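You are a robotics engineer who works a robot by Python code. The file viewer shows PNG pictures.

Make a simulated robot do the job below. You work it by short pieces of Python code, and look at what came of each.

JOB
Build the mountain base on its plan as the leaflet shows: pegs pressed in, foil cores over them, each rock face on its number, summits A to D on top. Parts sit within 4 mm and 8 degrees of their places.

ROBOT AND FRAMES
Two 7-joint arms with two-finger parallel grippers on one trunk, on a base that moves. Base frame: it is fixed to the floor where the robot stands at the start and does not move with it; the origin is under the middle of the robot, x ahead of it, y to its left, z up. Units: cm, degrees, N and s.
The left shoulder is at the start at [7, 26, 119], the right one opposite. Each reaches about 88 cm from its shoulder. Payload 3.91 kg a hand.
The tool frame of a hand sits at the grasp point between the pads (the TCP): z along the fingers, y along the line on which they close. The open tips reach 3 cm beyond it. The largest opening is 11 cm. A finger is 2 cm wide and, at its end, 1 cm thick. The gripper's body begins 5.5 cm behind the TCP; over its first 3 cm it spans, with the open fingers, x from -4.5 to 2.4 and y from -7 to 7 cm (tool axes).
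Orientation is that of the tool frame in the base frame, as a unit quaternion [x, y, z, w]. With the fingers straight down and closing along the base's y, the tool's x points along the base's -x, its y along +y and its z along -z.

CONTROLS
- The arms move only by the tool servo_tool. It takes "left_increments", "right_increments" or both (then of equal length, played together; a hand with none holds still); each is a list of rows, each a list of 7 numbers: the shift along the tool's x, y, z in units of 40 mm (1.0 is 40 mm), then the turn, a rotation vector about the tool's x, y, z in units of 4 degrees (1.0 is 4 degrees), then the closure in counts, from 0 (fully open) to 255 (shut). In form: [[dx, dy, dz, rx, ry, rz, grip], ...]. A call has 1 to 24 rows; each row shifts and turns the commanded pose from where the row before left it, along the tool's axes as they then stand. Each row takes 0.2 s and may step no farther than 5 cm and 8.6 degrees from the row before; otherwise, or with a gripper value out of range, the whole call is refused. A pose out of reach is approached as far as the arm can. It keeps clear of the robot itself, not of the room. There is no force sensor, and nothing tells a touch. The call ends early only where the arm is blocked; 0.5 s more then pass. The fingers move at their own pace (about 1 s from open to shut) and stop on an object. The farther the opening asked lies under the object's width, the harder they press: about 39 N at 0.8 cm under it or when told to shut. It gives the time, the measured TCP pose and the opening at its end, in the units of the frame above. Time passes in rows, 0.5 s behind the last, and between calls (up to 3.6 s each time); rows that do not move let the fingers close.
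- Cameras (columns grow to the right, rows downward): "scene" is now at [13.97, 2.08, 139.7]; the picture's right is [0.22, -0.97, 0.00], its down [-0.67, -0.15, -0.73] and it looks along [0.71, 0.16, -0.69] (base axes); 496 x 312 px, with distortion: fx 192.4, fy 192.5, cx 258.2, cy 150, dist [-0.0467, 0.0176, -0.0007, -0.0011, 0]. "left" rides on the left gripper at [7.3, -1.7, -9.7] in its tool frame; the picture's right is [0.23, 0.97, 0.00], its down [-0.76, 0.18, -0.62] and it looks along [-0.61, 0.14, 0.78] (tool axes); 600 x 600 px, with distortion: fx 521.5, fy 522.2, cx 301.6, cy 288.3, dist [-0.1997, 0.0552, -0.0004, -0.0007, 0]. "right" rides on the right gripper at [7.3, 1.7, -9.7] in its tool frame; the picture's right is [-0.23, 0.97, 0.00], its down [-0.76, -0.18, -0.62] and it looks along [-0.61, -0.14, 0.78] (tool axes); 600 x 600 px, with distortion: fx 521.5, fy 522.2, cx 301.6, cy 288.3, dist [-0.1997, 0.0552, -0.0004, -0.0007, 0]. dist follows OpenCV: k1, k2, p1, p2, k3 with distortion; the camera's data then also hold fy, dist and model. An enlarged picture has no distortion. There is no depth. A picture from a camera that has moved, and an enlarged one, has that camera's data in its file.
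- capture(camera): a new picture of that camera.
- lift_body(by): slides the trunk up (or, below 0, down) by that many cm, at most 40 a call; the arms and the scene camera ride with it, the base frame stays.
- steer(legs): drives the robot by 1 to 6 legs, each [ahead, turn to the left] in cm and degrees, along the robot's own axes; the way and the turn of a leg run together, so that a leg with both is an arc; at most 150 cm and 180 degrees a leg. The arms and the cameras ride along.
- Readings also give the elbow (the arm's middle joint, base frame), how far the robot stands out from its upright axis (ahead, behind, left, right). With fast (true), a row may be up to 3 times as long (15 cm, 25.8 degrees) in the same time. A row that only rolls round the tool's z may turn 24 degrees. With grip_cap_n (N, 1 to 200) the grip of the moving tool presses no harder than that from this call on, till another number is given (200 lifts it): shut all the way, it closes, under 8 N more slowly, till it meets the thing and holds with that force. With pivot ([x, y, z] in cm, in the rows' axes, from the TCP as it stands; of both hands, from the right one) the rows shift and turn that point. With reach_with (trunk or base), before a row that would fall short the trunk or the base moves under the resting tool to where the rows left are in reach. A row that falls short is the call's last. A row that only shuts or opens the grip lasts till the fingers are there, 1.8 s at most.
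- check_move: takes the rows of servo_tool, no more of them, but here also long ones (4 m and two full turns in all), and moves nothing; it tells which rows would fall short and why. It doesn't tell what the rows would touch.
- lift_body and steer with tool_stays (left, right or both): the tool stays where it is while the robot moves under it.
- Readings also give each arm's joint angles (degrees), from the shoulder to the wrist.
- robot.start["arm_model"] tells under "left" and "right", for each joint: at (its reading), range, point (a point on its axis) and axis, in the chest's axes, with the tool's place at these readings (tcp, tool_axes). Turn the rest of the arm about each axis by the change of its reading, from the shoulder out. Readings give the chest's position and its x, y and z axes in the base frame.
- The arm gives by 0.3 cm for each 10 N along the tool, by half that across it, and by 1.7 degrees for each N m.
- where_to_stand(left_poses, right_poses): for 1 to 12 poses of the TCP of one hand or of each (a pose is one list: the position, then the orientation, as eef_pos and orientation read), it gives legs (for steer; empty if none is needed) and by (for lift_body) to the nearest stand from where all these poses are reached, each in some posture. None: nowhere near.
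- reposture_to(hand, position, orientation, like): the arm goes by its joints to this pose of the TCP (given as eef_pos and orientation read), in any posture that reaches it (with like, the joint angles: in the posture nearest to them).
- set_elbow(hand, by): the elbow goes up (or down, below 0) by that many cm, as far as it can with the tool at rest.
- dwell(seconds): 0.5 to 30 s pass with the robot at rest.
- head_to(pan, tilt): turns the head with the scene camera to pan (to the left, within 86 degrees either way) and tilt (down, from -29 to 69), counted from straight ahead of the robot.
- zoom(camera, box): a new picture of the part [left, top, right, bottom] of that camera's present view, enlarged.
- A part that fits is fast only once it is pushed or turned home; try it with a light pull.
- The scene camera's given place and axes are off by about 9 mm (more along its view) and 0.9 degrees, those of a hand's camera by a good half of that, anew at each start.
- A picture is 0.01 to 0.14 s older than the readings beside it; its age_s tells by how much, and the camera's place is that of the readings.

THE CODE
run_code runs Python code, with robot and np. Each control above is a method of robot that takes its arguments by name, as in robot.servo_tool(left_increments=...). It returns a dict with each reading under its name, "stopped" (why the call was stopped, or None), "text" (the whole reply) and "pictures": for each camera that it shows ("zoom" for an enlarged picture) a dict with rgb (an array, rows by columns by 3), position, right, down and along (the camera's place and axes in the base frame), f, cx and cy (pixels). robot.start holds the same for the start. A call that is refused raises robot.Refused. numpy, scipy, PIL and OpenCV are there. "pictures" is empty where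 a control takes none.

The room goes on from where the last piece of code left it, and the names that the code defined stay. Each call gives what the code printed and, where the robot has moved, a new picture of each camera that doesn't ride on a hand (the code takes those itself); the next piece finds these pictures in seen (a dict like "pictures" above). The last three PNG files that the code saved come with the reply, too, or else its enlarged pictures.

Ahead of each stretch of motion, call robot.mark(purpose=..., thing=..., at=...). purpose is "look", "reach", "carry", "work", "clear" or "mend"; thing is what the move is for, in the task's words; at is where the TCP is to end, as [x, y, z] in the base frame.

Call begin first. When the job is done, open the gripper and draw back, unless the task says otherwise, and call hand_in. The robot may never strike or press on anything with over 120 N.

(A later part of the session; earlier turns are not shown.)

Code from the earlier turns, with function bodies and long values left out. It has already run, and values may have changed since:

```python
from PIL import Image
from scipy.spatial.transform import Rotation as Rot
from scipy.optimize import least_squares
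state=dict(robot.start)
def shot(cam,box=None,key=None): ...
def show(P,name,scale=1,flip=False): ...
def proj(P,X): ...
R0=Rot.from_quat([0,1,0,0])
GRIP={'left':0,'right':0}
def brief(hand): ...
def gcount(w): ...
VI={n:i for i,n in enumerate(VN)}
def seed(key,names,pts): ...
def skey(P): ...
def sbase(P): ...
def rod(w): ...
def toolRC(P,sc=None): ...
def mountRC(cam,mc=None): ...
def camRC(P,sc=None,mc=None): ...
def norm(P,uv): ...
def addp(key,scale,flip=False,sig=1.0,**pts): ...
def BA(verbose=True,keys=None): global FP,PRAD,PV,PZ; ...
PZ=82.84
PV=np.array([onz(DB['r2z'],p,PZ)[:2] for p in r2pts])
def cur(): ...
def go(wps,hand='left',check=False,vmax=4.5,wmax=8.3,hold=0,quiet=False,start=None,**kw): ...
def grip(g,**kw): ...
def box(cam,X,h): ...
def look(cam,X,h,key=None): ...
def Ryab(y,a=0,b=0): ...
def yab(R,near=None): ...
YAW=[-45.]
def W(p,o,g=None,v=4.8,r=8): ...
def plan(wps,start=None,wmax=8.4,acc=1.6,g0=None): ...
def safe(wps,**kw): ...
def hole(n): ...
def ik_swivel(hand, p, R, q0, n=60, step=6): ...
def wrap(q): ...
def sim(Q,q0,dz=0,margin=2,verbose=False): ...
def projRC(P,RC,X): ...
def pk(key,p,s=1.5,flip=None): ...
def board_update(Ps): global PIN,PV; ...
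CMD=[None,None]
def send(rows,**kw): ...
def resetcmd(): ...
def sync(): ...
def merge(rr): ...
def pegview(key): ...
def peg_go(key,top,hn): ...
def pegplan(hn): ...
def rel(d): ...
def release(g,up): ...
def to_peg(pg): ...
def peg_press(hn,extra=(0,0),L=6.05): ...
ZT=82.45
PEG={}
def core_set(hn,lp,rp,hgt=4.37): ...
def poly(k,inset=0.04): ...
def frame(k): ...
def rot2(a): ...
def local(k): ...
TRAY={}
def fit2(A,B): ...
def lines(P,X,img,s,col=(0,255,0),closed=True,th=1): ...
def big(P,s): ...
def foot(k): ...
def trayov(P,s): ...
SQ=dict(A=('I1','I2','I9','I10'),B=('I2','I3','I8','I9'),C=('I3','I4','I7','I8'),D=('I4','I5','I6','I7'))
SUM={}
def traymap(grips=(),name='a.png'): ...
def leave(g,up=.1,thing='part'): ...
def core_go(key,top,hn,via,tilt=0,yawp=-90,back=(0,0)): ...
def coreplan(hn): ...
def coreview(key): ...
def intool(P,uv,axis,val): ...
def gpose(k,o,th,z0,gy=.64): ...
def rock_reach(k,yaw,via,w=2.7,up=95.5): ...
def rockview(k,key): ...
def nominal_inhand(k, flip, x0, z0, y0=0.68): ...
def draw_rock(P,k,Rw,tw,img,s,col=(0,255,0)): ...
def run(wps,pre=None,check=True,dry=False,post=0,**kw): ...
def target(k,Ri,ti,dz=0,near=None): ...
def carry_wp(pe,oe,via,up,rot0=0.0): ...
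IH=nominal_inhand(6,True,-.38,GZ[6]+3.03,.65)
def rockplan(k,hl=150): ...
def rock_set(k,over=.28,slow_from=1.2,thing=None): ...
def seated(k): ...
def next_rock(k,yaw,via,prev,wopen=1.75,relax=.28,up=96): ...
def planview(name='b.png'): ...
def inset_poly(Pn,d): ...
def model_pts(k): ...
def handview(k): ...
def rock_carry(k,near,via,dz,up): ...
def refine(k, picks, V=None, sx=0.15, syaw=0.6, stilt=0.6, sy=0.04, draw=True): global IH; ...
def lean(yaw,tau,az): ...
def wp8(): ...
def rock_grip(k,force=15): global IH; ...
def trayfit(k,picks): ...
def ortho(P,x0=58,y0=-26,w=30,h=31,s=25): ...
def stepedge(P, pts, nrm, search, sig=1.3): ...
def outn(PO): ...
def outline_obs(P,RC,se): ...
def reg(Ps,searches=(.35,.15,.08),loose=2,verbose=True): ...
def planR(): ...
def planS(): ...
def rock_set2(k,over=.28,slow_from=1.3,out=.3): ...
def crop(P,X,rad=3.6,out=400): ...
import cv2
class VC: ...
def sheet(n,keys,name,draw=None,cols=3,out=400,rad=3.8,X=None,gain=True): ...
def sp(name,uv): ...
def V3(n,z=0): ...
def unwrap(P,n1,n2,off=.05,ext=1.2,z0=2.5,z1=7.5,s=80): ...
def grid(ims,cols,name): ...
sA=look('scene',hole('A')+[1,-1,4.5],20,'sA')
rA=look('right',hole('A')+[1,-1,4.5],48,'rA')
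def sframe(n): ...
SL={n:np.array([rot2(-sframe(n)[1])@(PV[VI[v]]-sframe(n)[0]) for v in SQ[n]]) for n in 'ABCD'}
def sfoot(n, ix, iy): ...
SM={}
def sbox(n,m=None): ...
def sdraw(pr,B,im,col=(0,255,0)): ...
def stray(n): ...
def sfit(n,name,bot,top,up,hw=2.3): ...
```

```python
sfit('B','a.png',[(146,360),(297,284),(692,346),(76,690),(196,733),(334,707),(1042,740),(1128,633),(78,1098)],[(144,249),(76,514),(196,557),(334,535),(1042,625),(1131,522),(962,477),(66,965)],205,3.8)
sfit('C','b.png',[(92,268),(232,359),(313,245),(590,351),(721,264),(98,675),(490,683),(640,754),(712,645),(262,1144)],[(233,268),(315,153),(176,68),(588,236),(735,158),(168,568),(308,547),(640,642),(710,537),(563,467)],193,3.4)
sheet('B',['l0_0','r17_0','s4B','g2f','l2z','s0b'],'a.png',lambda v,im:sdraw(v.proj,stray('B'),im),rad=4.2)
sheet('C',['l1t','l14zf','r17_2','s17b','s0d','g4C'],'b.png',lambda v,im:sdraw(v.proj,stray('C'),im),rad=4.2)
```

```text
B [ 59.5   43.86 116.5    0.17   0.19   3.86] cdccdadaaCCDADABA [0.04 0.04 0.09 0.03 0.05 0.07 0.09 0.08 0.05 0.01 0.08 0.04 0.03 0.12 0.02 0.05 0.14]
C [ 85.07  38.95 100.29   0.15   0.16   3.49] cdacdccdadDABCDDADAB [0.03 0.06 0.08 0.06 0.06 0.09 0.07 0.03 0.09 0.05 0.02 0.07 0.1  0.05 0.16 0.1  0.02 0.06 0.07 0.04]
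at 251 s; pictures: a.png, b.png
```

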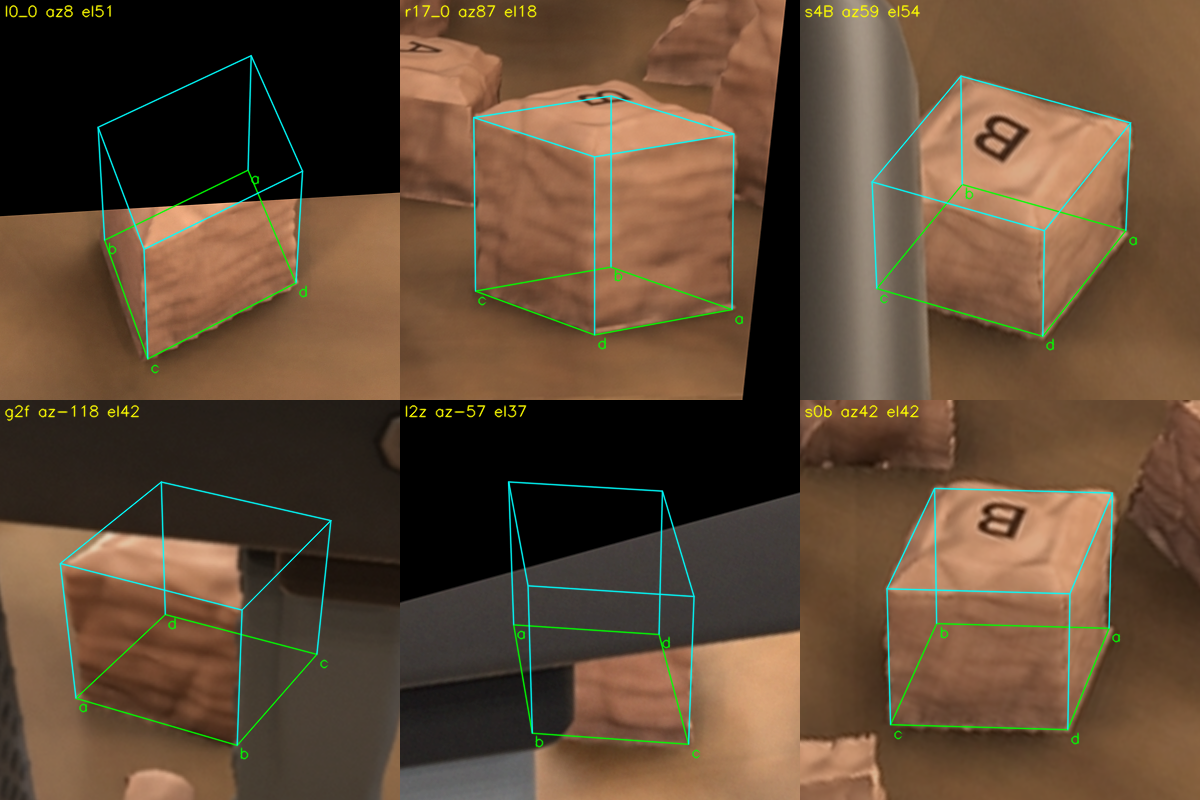

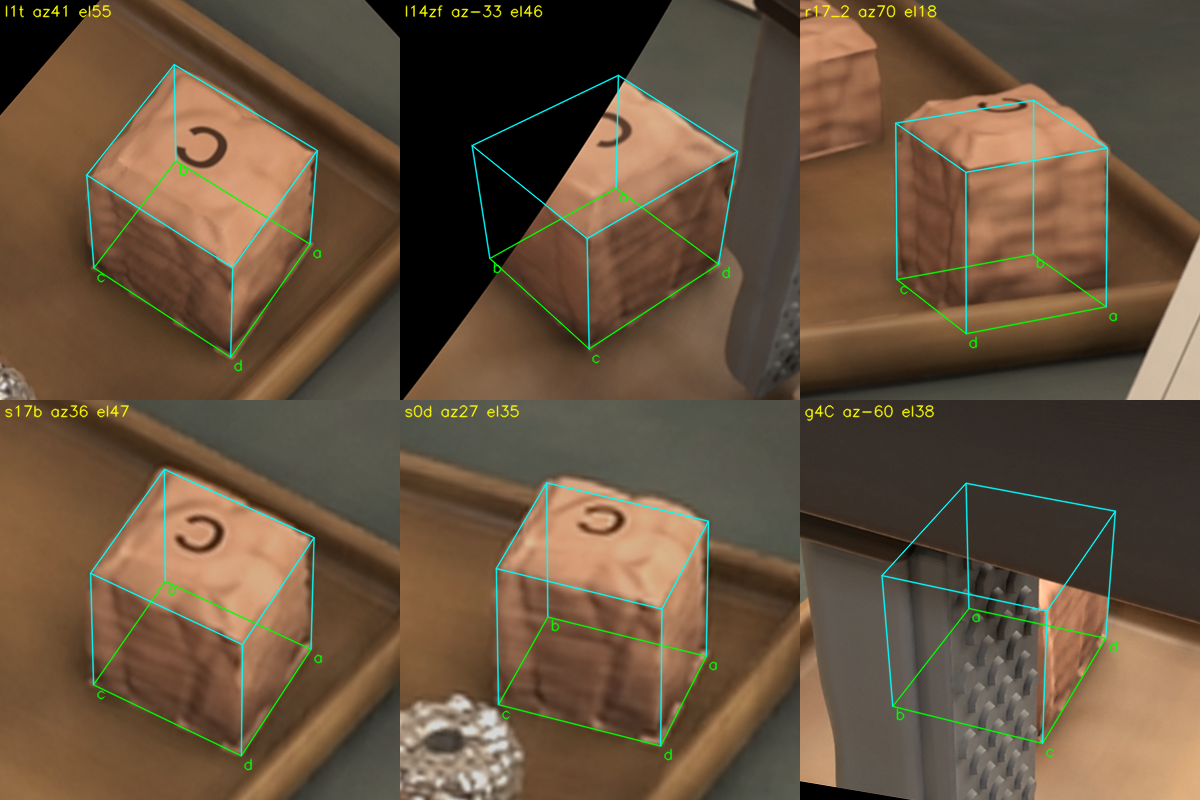

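```python
SZ=3.2
# grip: phi = tool yaw - part angle, TCP in the part's frame, fingertip height over its bottom
SG={'A':(-90,(0,.15),1.55),'D':(90,(0,.15),1.55),'B':(14.1,(0,0),3.0),'C':(-185.8,(0,0),2.8)}
def sgp(n): o,th=TRAY[n];return np.r_[o+rot2(th)@SG[n][1],ZT+SG[n][2]+3.03]
def sreach(n,yaw,via,w,up=96):
    g=sgp(n);p=CMD[0];y0=YAW[0];assert abs((yaw-TRAY[n][1]-SG[n][0]+180)%360-180)<1
    pts=[np.r_[p[:2],up]]+[np.array(v,float) for v in via]+[np.r_[g[:2],min(up,g[2]+6)]]
    s=np.r_[0,np.cumsum([np.linalg.norm(a-b) for a,b in zip(pts[1:],pts[:-1])])];s/=s[-1]
    return [W(pts[0],y0,r=2)]+[W(q,y0+(yaw-y0)*t,g=gcount(w),r=18) for q,t in zip(pts[1:-1],s[1:-1])]+[W(pts[-1],yaw,g=gcount(w),r=2.5),W(g,yaw,v=2.2)],g
def sview(n):
    shot('left',None,'g%sf'%n);X=np.r_[TRAY[n][0],ZT+SM[n][2]*.6];look('left',X,150,'g'+n)
    sheet(n,['g'+n],'a.png',lambda v,im:sdraw(v.proj,stray(n),im),1,1000,3.8,X)
def next_sum(n,yaw,via,prev,wopen,relax,w=5.2,up=96,go=True):
    wp,g=sreach(n,yaw,via,w,up)
    if not run(wp,dry=True) or not go: return
    leave(gcount(wopen),relax,prev);wp,g=sreach(n,yaw,via,w,up)
    wp.insert(0,W(rel([0,0,1.8]),yab(CMD[1]),v=1.5,r=.5))
    robot.mark(purpose='reach',thing='summit '+n,at=g.tolist())
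    run(wp);sync();sview(n)
next_sum('A',TRAY['A'][1]-90,[(73,20,96),(69,44,95.5)],'rock face 4',1.66,.34)
if state['left_gripper_width']>4:
    reg(planS());reg(planR())
    sD=look('scene',hole('D')+[0,1.5,4.5],20,'sD');rD=look('right',hole('D')+[0,1.5,4.5],75,'rD');look('right',hole('A')+[1,-1,4.5],48,'rA')
    show(sD,'b.png',2)
    grid([unwrap(P,a,b) for a,b in (('I5','I6'),('I6','I7'),('I7','I8'),('I3','I4')) for P in (sD,rD)],2,'c.png')
```

```text
20 rows: 8.4 every row is in reach
21 rows 8.4 left p [55.79 52.71 87.08] yaw,pitch,roll [154.122   0.137   0.086] w 5.23 q [94.2, 122.1, -131.8, 111.8, -54.4, -15.3, -102.5] stopped None
meas-cmd [ 0.04 -0.11  0.07] [-0.04 -0.04  0.07]
reg scene n 187 / 187 rms 0.1 [ 0.01  0.03 -0.  ] [ 0.07  0.02 -0.03]
reg right n 124 / 124 rms 0.18 [ 0.06  0.07 -0.11] [-0.06 -0.02  0.  ]
at 256 s; pictures: scene, a.png, b.png, c.png
```

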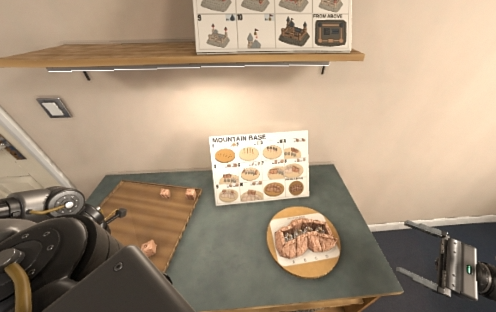

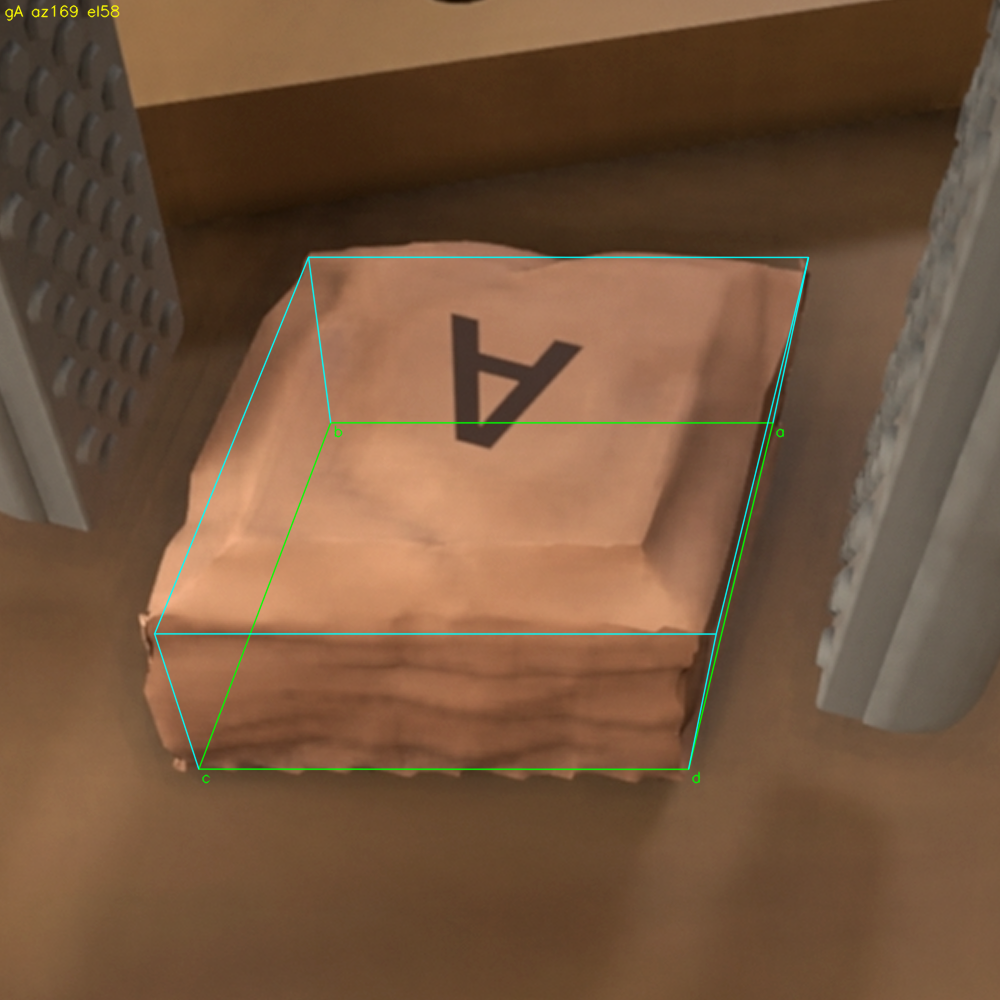

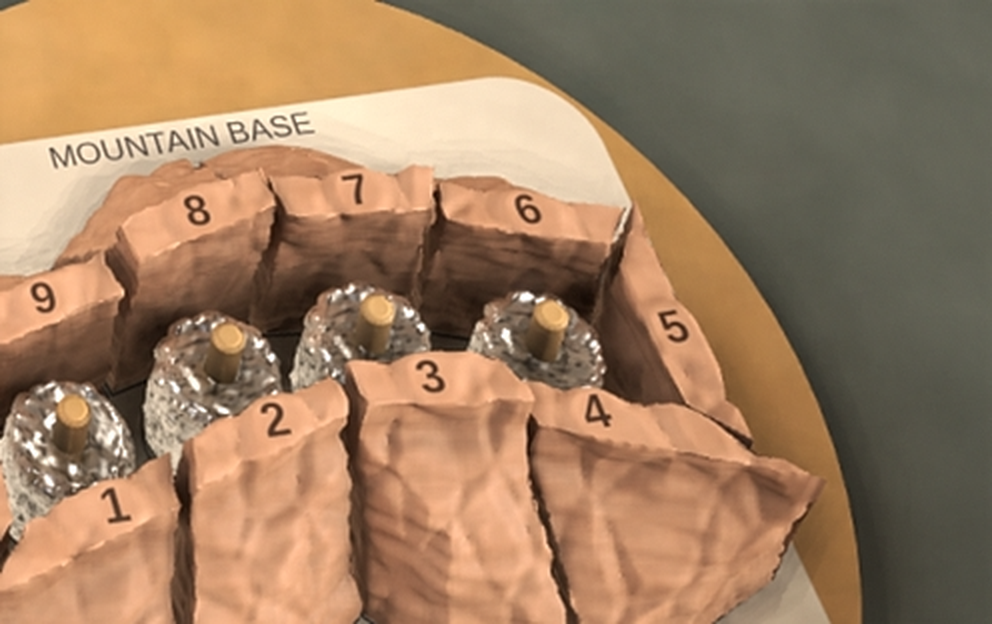

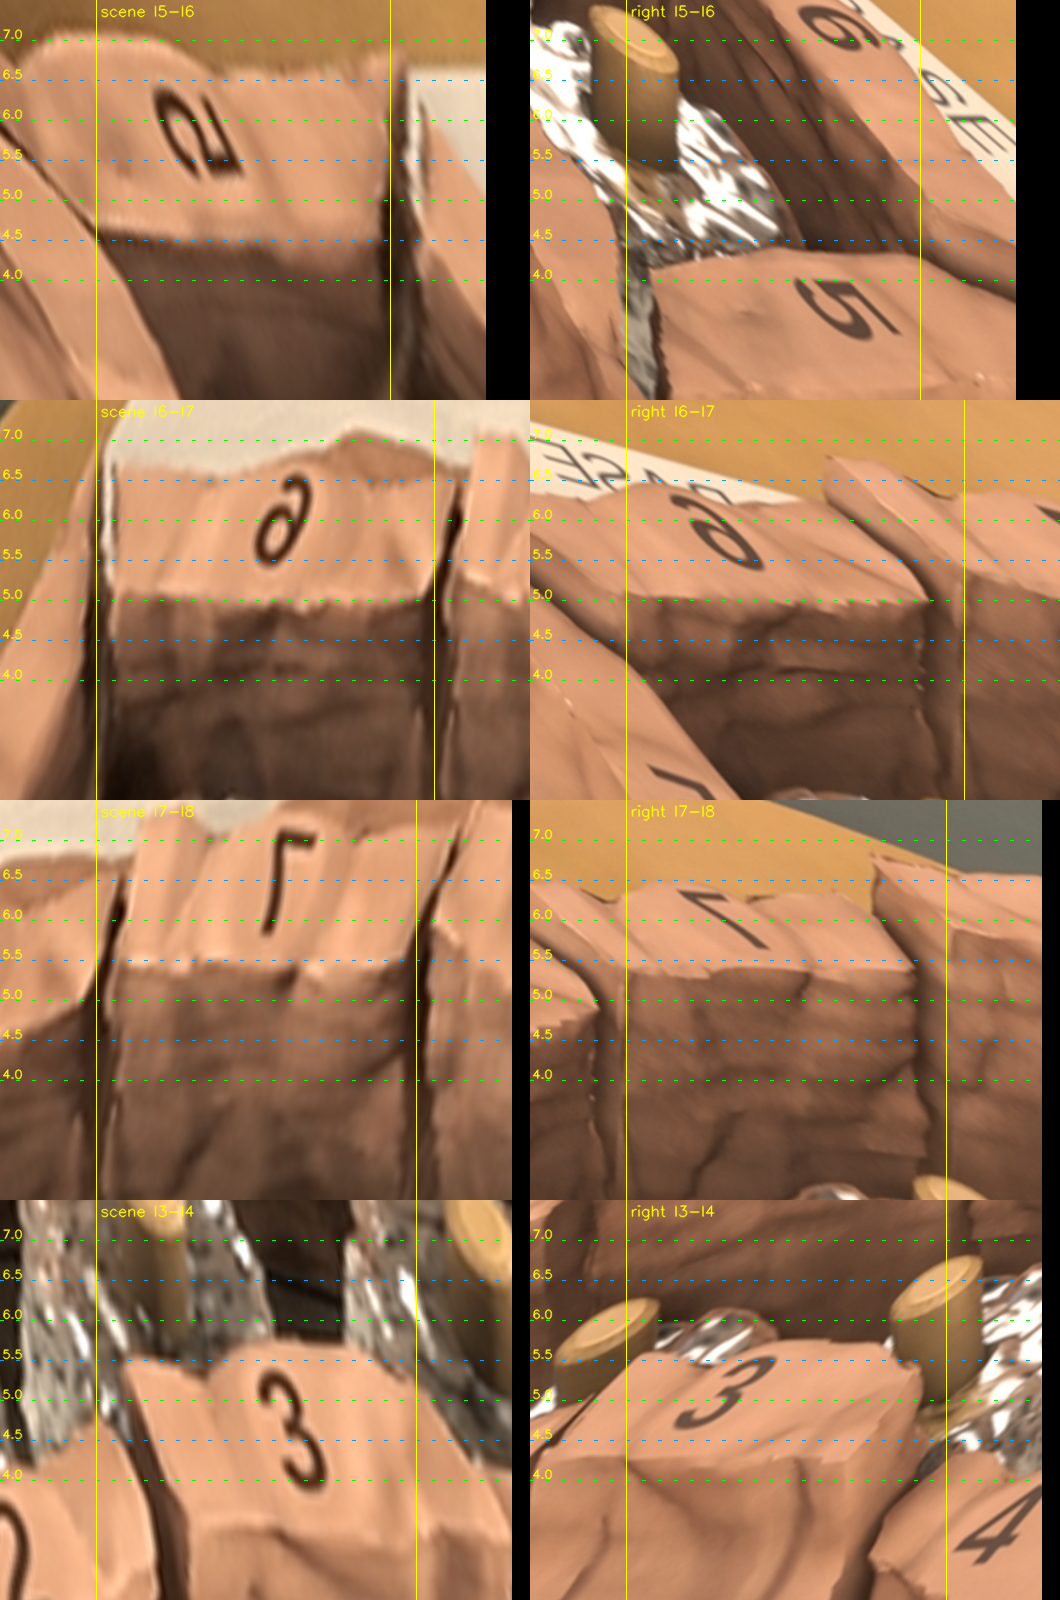

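```python
CI={c:i for i,c in enumerate('abcdABCD')}
def strayfit(n,picks,name='a.png'):
    ob=[(CI[c],sp(name,p)) for c,p in picks];B=sbox(n)
    def f(x):
        Q=np.c_[B[:,:2]@rot2(x[2]).T+x[:2],B[:,2]+ZT];return np.concatenate([(v.proj(Q[i])[0]-uv)*v.k for i,(v,uv) in ob])
    s=least_squares(f,np.r_[TRAY[n][0],TRAY[n][1]]);print(n,'moved',(s.x-np.r_[TRAY[n][0],TRAY[n][1]]).round(2),s.fun.round(2));TRAY[n]=(s.x[:2],s.x[2])
def sgrip(n,force=15,tolx=.12):
    global IH
    p,R=cur();o,th=TRAY[n];g=sgp(n);y=yab(R)[0];dy=(th+SG[n][0]-y+180)%360-180
    d=g-p;dl=R.inv().apply(d);print('offset tool',dl.round(2),'yaw',round(dy,1));rows=[]
    if abs(dl[0])>tolx or abs(dy)>2.5 or abs(dl[2])>.1 or abs(dl[1])>.25:
        robot.mark(purpose='reach',thing='summit '+n,at=g.tolist())
        rows=[[float(x) for x in CMD[1].inv().apply(d)/4]+[0,0,float(-dy/4),GRIP['left']]];p=g;YAW[0]+=dy
    send(rows+[[0,0,0,0,0,0,255]],grip_cap_n=force);brief('left')
    Ri=(Rot.from_euler('z',SG[n][0],degrees=True)*R0).inv();ti=-Ri.apply(np.r_[rot2(-th)@(p[:2]-o),p[2]-ZT]);ti[1]=0;IH=(Ri,ti);print('ti',ti.round(2))
    assert 3.0<state['left_gripper_width']<3.9
def starget(n,dz=0,near=None):
    o,th=sframe(n);Rt=Rot.from_euler('z',th,degrees=True)*IH[0].inv();o=o+.5*PEG[n][:2]
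    return np.r_[o,PZ+SZ+dz]-Rt.apply(IH[1]),yab(Rt,near)
def sworld(n):
    p,R=cur();Rw,tw=R*IH[0],p+R.apply(IH[1]);return Rw,tw
CREST={1:4.65,2:5.3,3:5.7,4:4.7,5:4.45,6:5.0,7:5.4,8:5.95,9:4.95,10:4.5}
def pocket(pr,im):
    for k in range(1,11):
        a,b='I%d'%k,'I%d'%(k%10+1);q=pr(np.array([V3(a,CREST[k]),V3(b,CREST[k])]))
        if np.abs(q).max()<5000: cv2.line(im,tuple((q[0]*16).astype(int).tolist()),tuple((q[1]*16).astype(int).tolist()),(60,60,255),1,cv2.LINE_AA,4)
    for m in 'ABCD':
        q=pr((hole(m)+PEG[m])[None])[0]
        if np.abs(q).max()<5000: cv2.circle(im,tuple(q.astype(int).tolist()),3,(255,0,0),-1)
def splan(n,rad=4.4):
    reg([shot('left',[0,0,330,330]),shot('left',[270,0,600,330]),shot('left')]);Rw,tw=sworld(n);c=tw+[0,0,.6];B=Rw.apply(sbox(n))+tw
    look('left',c,175,'pl');reg(planR());look('right',c,85,'pr');reg(planS());look('scene',c,21,'ps')
    o,th=sframe(n);print('summit - place',(tw-np.r_[o,PZ+SZ]).round(2),'rot',(Rw*Rot.from_euler('z',-th,degrees=True)).as_rotvec(degrees=True).round(2),'lag',(cur()[0]-CMD[0]).round(2))
    def dr(v,im): sdraw(v.proj,B,im);pocket(v.proj,im)
    for k,nm in (('pl','a.png'),('pr','b.png'),('ps','c.png')): sheet(n,[k],nm,dr,1,1000,rad,c)
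def scarry(n,near,via,dz,up):
    pe,oe=starget(n,dz,near);wp=carry_wp(pe,oe,via,up)
    robot.mark(purpose='carry',thing='summit '+n,at=starget(n)[0].tolist())
    if run(wp,dry=True): run(wp);sync();splan(n)
strayfit('A',[('c',(182,768)),('d',(685,778)),('C',(145,622)),('D',(700,635)),('A',(808,262)),('B',(310,254))])
sgrip('A');print(starget('A',2.4,-163))
scarry('A',-163,[(69,44),(72,18)],2.4,96)
```

```text
A moved [-0.   -0.04 -1.4 ] [ 0.05 -0.04 -0.05 -0.03 -0.01  0.03  0.03  0.03  0.    0.01 -0.01 -0.  ]
offset tool [-0.06 -0.04  0.07] yaw -1.5
left p [55.8  52.7  87.06] yaw,pitch,roll [154.122   0.137   0.086] w 3.78 q [94.3, 122.1, -131.9, 111.8, -54.4, -15.3, -102.5] stopped None
ti [-0.22  0.    4.65]
(array([69.993, -4.851, 94.059]), array([-163.392,    0.   ,    0.   ]))
17 rows: 8.4 every row is in reach
17 rows 8.4 left p [70.07 -4.8  94.25] yaw,pitch,roll [-163.561   -0.34    -0.049] w 3.78 q [89.6, 23.3, -111.4, 105.7, -69.2, -5.9, 35.6] stopped None
meas-cmd [0.08 0.03 0.21] [ 0.01  0.31 -0.17]
reg left n 132 / 132 rms 0.31 [-0.18 -0.04  0.03] [-0.03 -0.05 -0.03]
reg right n 123 / 123 rms 0.18 [ 0.06  0.05 -0.02] [-0.1   0.04  0.03]
reg scene n 130 / 130 rms 0.09 [ 0.03  0.   -0.01] [ 0.05 -0.   -0.03]
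summit - place [-0.01 -0.01  2.58] rot [-0.17  0.27 -0.14] lag [ 0.04 -0.02  0.15]
at 261 s; pictures: scene, a.png, b.png, c.png
```

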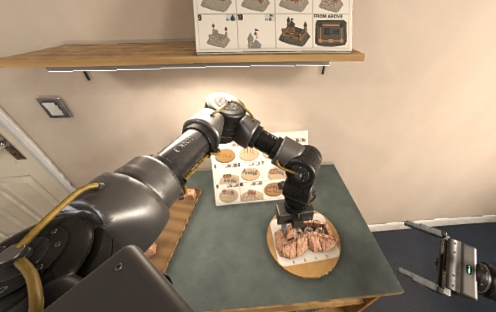

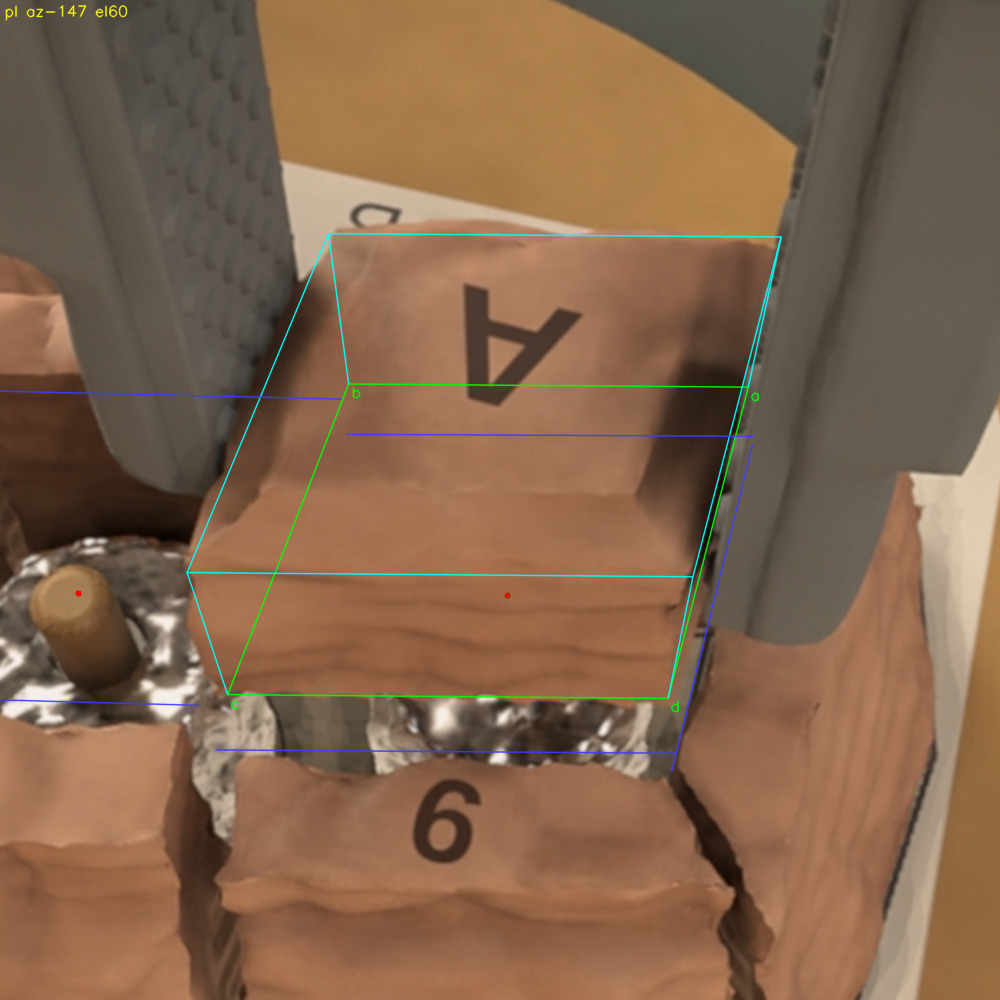

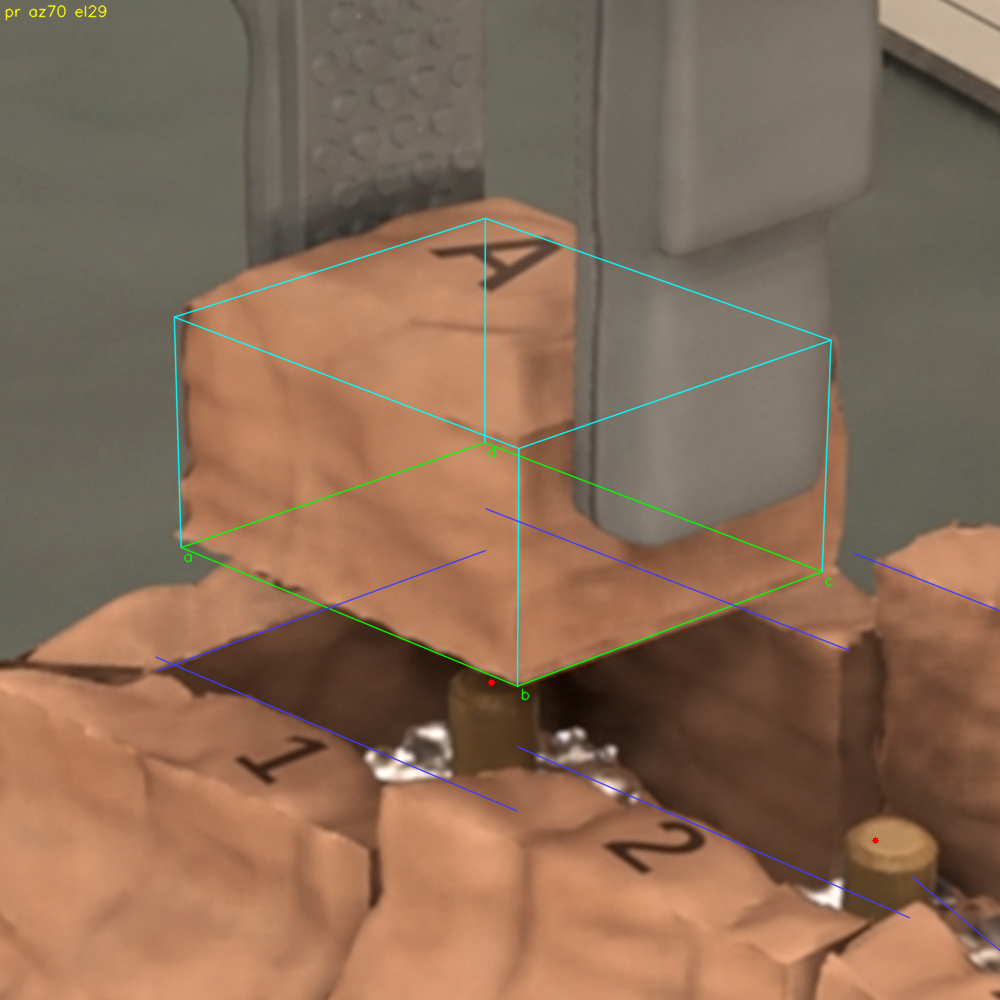

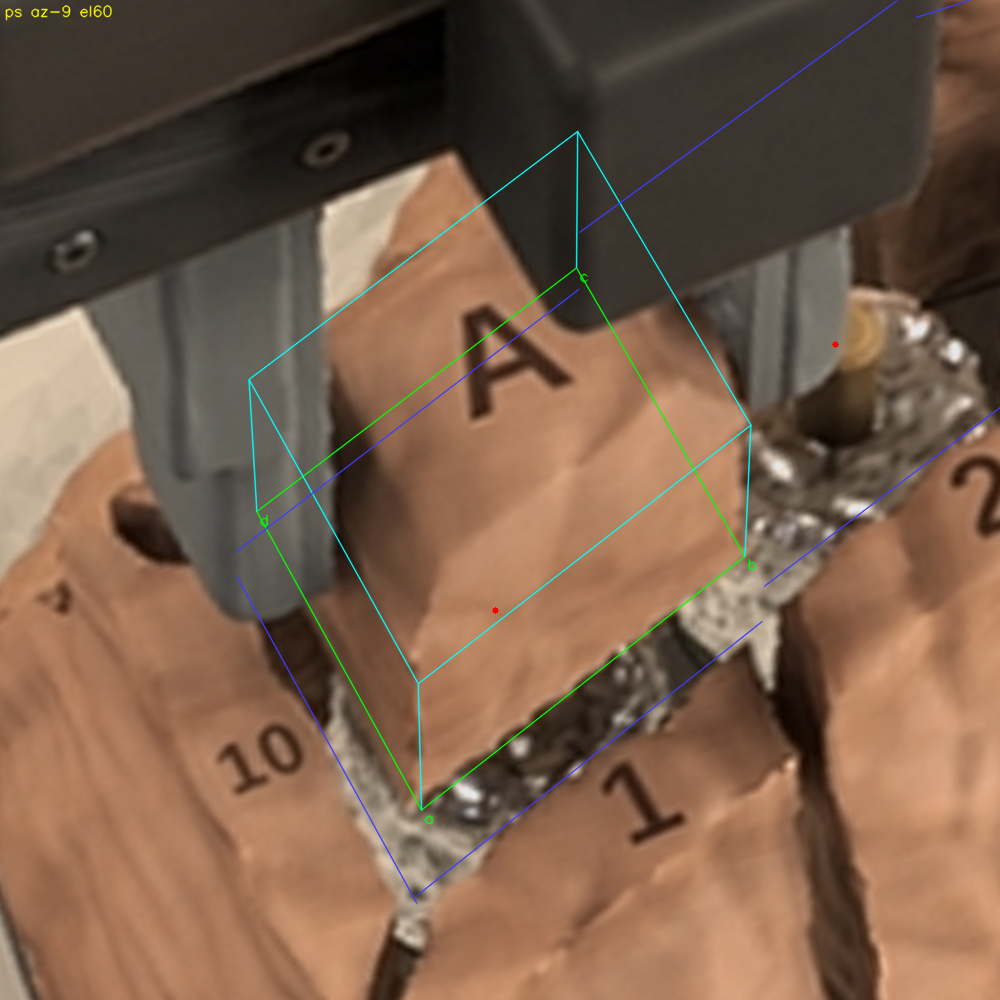

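```python
def srefine(n,picks):
    global IH
    p,R=cur();B=sbox(n);Ri,ti=IH;c=np.array([0,0,2.7]);ob=[(nm,)+sp(f,uv)[0].ray(sp(f,uv)[1]) for nm,f,uv in picks]
    def pose_(x): D=Rot.from_rotvec(x[:3],degrees=True);return D*Ri,D.apply(ti-c)+c+x[3:]
    def f(x):
        R1,t1=pose_(x);Q=(R*R1).apply(B)+p+R.apply(t1);out=[]
        for nm,C,d in ob:
            A=Q[CI[nm[0]]]
            if len(nm)==1: u=np.cross(d,[0,0,1.]);u/=np.linalg.norm(u);out+=[(A-C)@u,(A-C)@np.cross(d,u)]
            else: nr=np.cross(d,Q[CI[nm[1]]]-A);out.append((A-C)@nr/np.linalg.norm(nr))
        return np.r_[np.array(out)/.07,x/[.7,1.,.6,.15,.05,.08]]
    s=least_squares(f,np.zeros(6));IH=pose_(s.x);print('refine rot',s.x[:3].round(2),'shift',s.x[3:].round(2),'res',(s.fun[:-6]*.07).round(2))
def sset(n,over=.2,off=(0,0),top=None):
    p,R=cur();pe,oe=starget(n);pe=pe+np.r_[off,0];dR=Ryab(*oe)*R.inv();oc=yab(dR*CMD[1]);d=pe-p
    print('corr',d.round(2),dR.as_rotvec(degrees=True).round(2))
    robot.mark(purpose='carry',thing='summit '+n,at=pe.tolist())
    run([W(rel([d[0],d[1],-.3]),oc,v=.4,r=.1),W(rel(d-[0,0,over]),oc,v=.45)]);splan(n)
srefine('A',[('d','a.png',(668,700)),('c','a.png',(222,692)),('D','a.png',(688,577)),('A','a.png',(780,243)),
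 ('a','b.png',(178,537)),('b','b.png',(519,684)),('c','b.png',(826,568)),('A','b.png',(184,307)),('B','b.png',(520,443)),('C','b.png',(835,340)),
 ('a','c.png',(418,797)),('b','c.png',(745,552)),('A','c.png',(415,680))])
sset('A',.15)
```

```text
refine rot [ 0.14 -0.25  0.31] shift [ 0.04  0.01 -0.03] res [-0.02  0.01  0.01  0.03  0.01  0.02 -0.01 -0.04  0.05  0.03 -0.   -0.02 -0.01  0.01 -0.05  0.02  0.01  0.   -0.   -0.02  0.    0.06 -0.02  0.   -0.   -0.04]
corr [-0.1   0.02 -2.61] [ 0.1  -0.55  0.45]
7 rows 8.4 left p [70.12 -4.93 91.91] yaw,pitch,roll [-162.616    0.82     0.705] w 3.82 q [87.0, 22.6, -113.0, 103.7, -66.9, -9.2, 35.0] stopped None
reg left n 133 / 133 rms 0.31 [-0.07 -0.01 -0.  ] [-0.03  0.06  0.05]
reg right n 119 / 119 rms 0.17 [ 0.03  0.04 -0.09] [-0.02 -0.05  0.05]
reg scene n 131 / 131 rms 0.09 [ 0.02  0.   -0.01] [ 0.05 -0.   -0.02]
summit - place [ 0.16 -0.09  0.38] rot [-0.43 -0.62  0.48] lag [ 0.18 -0.1   0.68]
at 263 s; pictures: scene, a.png, b.png, c.png
```

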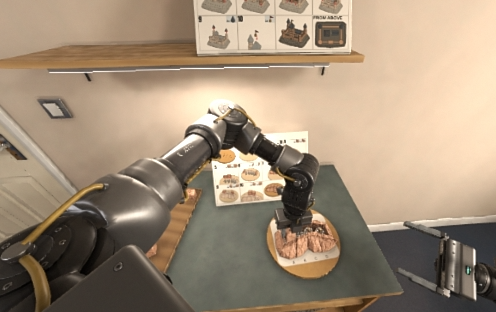

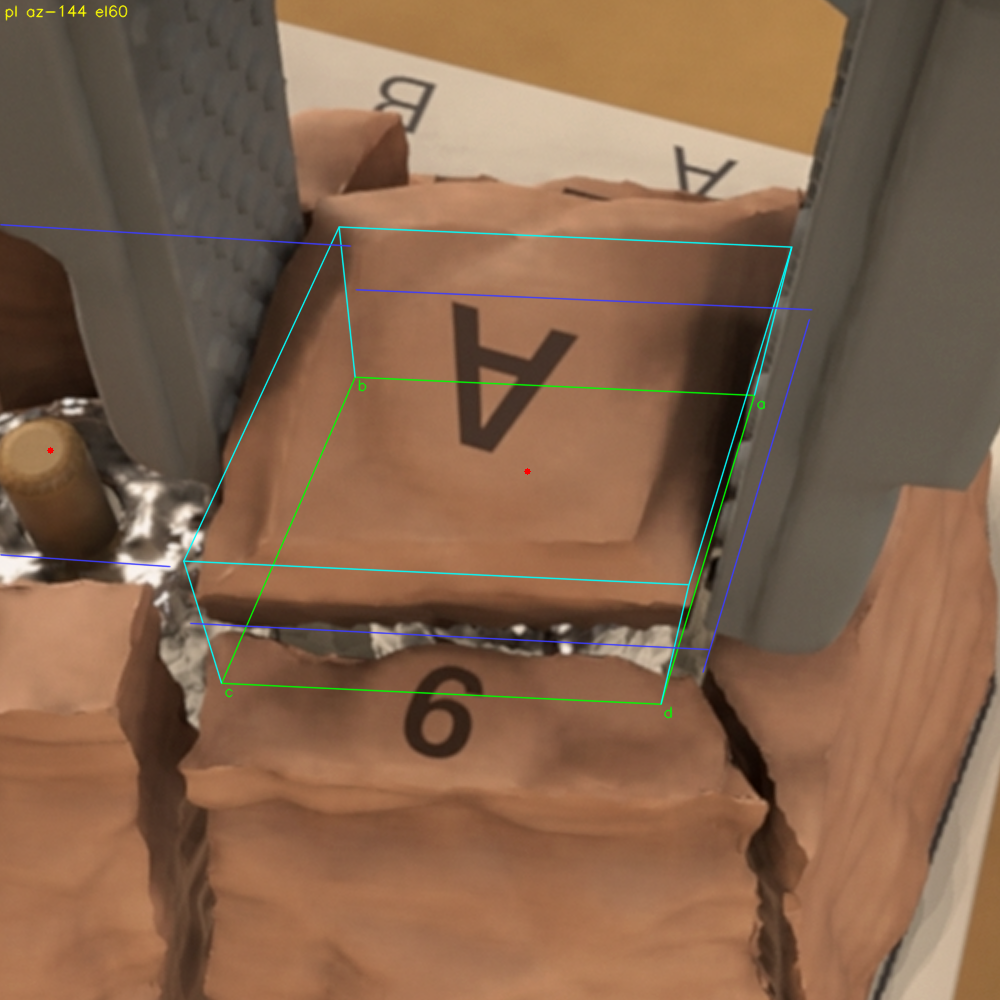

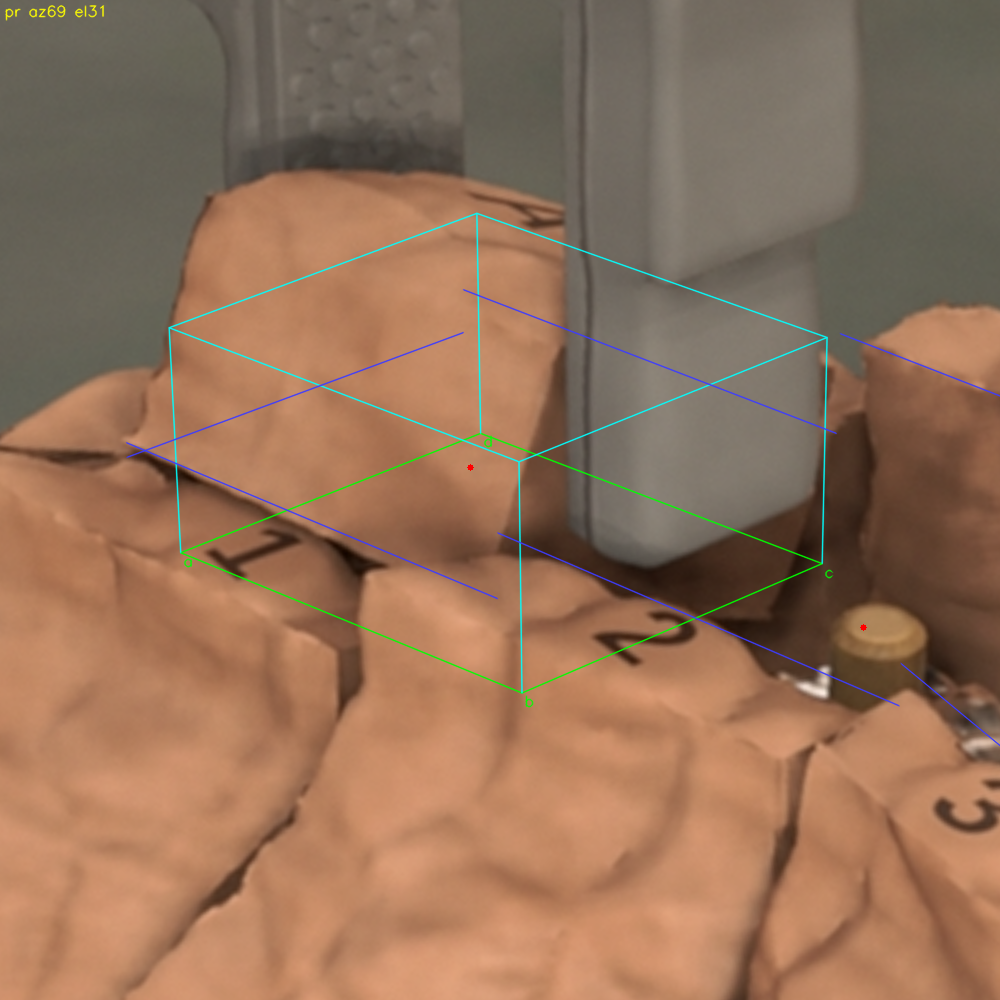

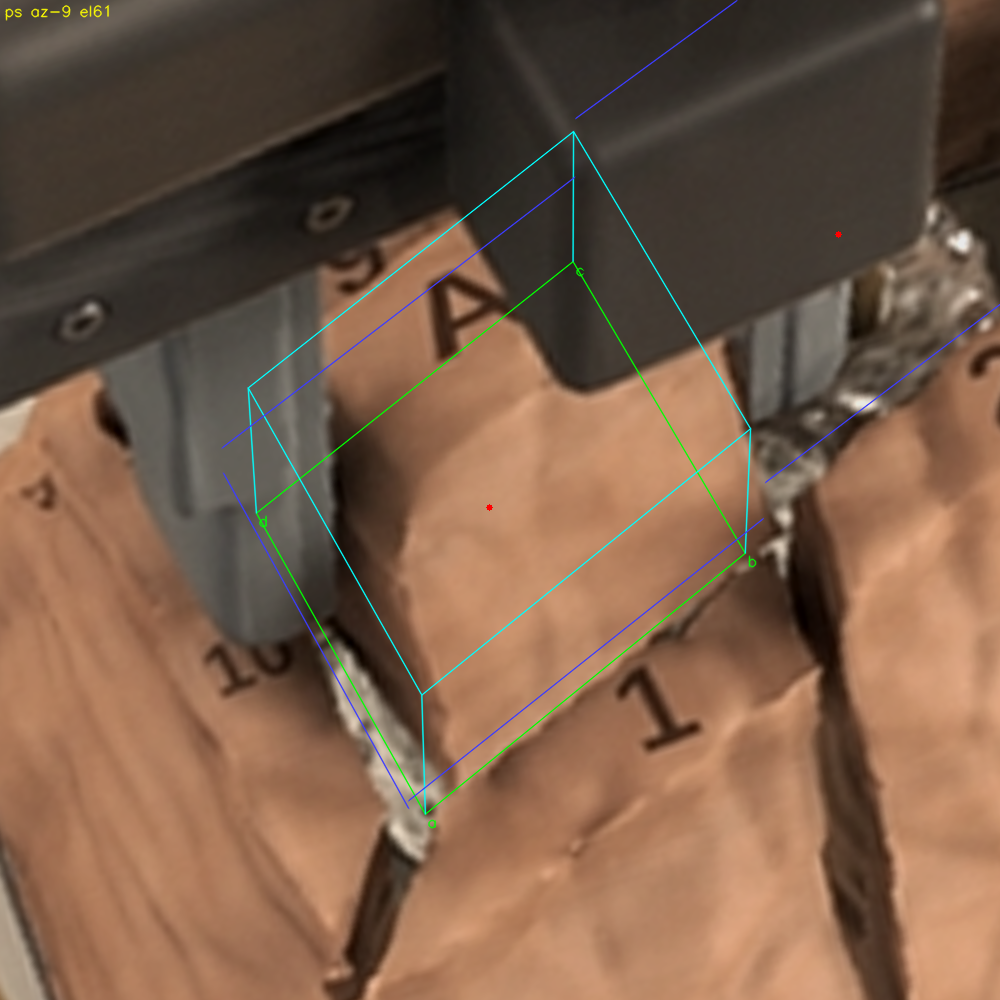

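```python
IH0=IH
def srefine(n,picks,sd=(.7,1.,.6,.15,.05,.08)):
    global IH
    p,R=cur();B=sbox(n);Ri,ti=IH;c=np.array([0,0,2.7]);ob=[(nm,)+sp(f,uv)[0].ray(sp(f,uv)[1]) for nm,f,uv in picks]
    def pose_(x): D=Rot.from_rotvec(x[:3],degrees=True);return D*Ri,D.apply(ti-c)+c+x[3:]
    def f(x):
        R1,t1=pose_(x);Q=(R*R1).apply(B)+p+R.apply(t1);out=[]
        for nm,C,d in ob:
            A=Q[CI[nm[0]]]
            if len(nm)==1: u=np.cross(d,[0,0,1.]);u/=np.linalg.norm(u);out+=[(A-C)@u,(A-C)@np.cross(d,u)]
            else: nr=np.cross(d,Q[CI[nm[1]]]-A);out.append((A-C)@nr/np.linalg.norm(nr))
        return np.r_[np.array(out)/.07,x/np.array(sd)]
    s=least_squares(f,np.zeros(6));IH=pose_(s.x);print('refine rot',s.x[:3].round(2),'shift',s.x[3:].round(2),'res',(s.fun[:-6]*.07).round(2))
srefine('A',[('a','b.png',(124,440)),('A','b.png',(213,195)),('B','b.png',(563,347)),('c','b.png',(768,618)),('C','a.png',(200,590)),('D','a.png',(688,607)),('A','a.png',(800,190)),('a','c.png',(455,800)),('ab','c.png',(700,600))],sd=(3,30,2,1,.1,1))
def sloc(n,Q): o,th=sframe(n);Q=np.atleast_2d(Q);return np.c_[(Q[:,:2]-o)@rot2(th),Q[:,2]-PZ]
splan('A');Rw,tw=sworld('A');print(sloc('A',Rw.apply(sbox('A'))+tw).round(2))
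p,R=cur();w=state['left_gripper_width']
F=np.array([[sx,sy*(w/2+t),3.03] for sy in (-1,1) for t in (0,1.) for sx in (-1,1)]);print('fingertips plan',sloc('A',R.apply(F)+p).round(2));print('fingertips in summit',IH[0].inv().apply(F-IH[1]).round(2))
```

```text
refine rot [ -1.98 -23.2   -0.94] shift [ 0.09 -0.   -0.35] res [ 0.06  0.02 -0.11 -0.02 -0.07  0.03 -0.1  -0.01 -0.1   0.05 -0.02  0.    0.03  0.01  0.03 -0.11  0.  ]
reg left n 133 / 133 rms 0.31 [-0.07 -0.01 -0.  ] [-0.03  0.06  0.05]
reg right n 120 / 120 rms 0.16 [ 0.02  0.04 -0.09] [-0.02 -0.05  0.05]
reg scene n 131 / 131 rms 0.09 [ 0.03  0.01 -0.01] [ 0.05 -0.   -0.02]
summit - place [-0.44 -0.35  0.95] rot [-9.17 20.97  1.22] lag [ 0.18 -0.1   0.68]
[[-1.6  -2.58  4.91]
 [ 2.05 -1.54  4.68]
 [ 2.02  1.53  3.39]
 [-1.64  0.5   3.62]
 [-1.72 -1.7   7.03]
 [ 1.93 -0.66  6.8 ]
 [ 1.9   2.42  5.5 ]
 [-1.76  1.38  5.73]]
fingertips plan [[-1.79 -0.74  5.12]
 [-1.82  1.26  5.15]
 [-2.79 -0.75  5.11]
 [-2.81  1.25  5.14]
 [ 2.03 -0.68  5.17]
 [ 2.    1.31  5.2 ]
 [ 3.03 -0.67  5.19]
 [ 3.    1.33  5.21]]
fingertips in summit [[-1.96 -0.55  0.92]
 [-1.92  1.28  1.72]
 [-2.95 -0.55  0.96]
 [-2.92  1.29  1.75]
 [ 1.86 -0.57  0.79]
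 [ 1.9   1.27  1.58]
 [ 2.86 -0.57  0.75]
 [ 2.9   1.27  1.55]]
at 263 s; pictures: a.png, b.png, c.png
```

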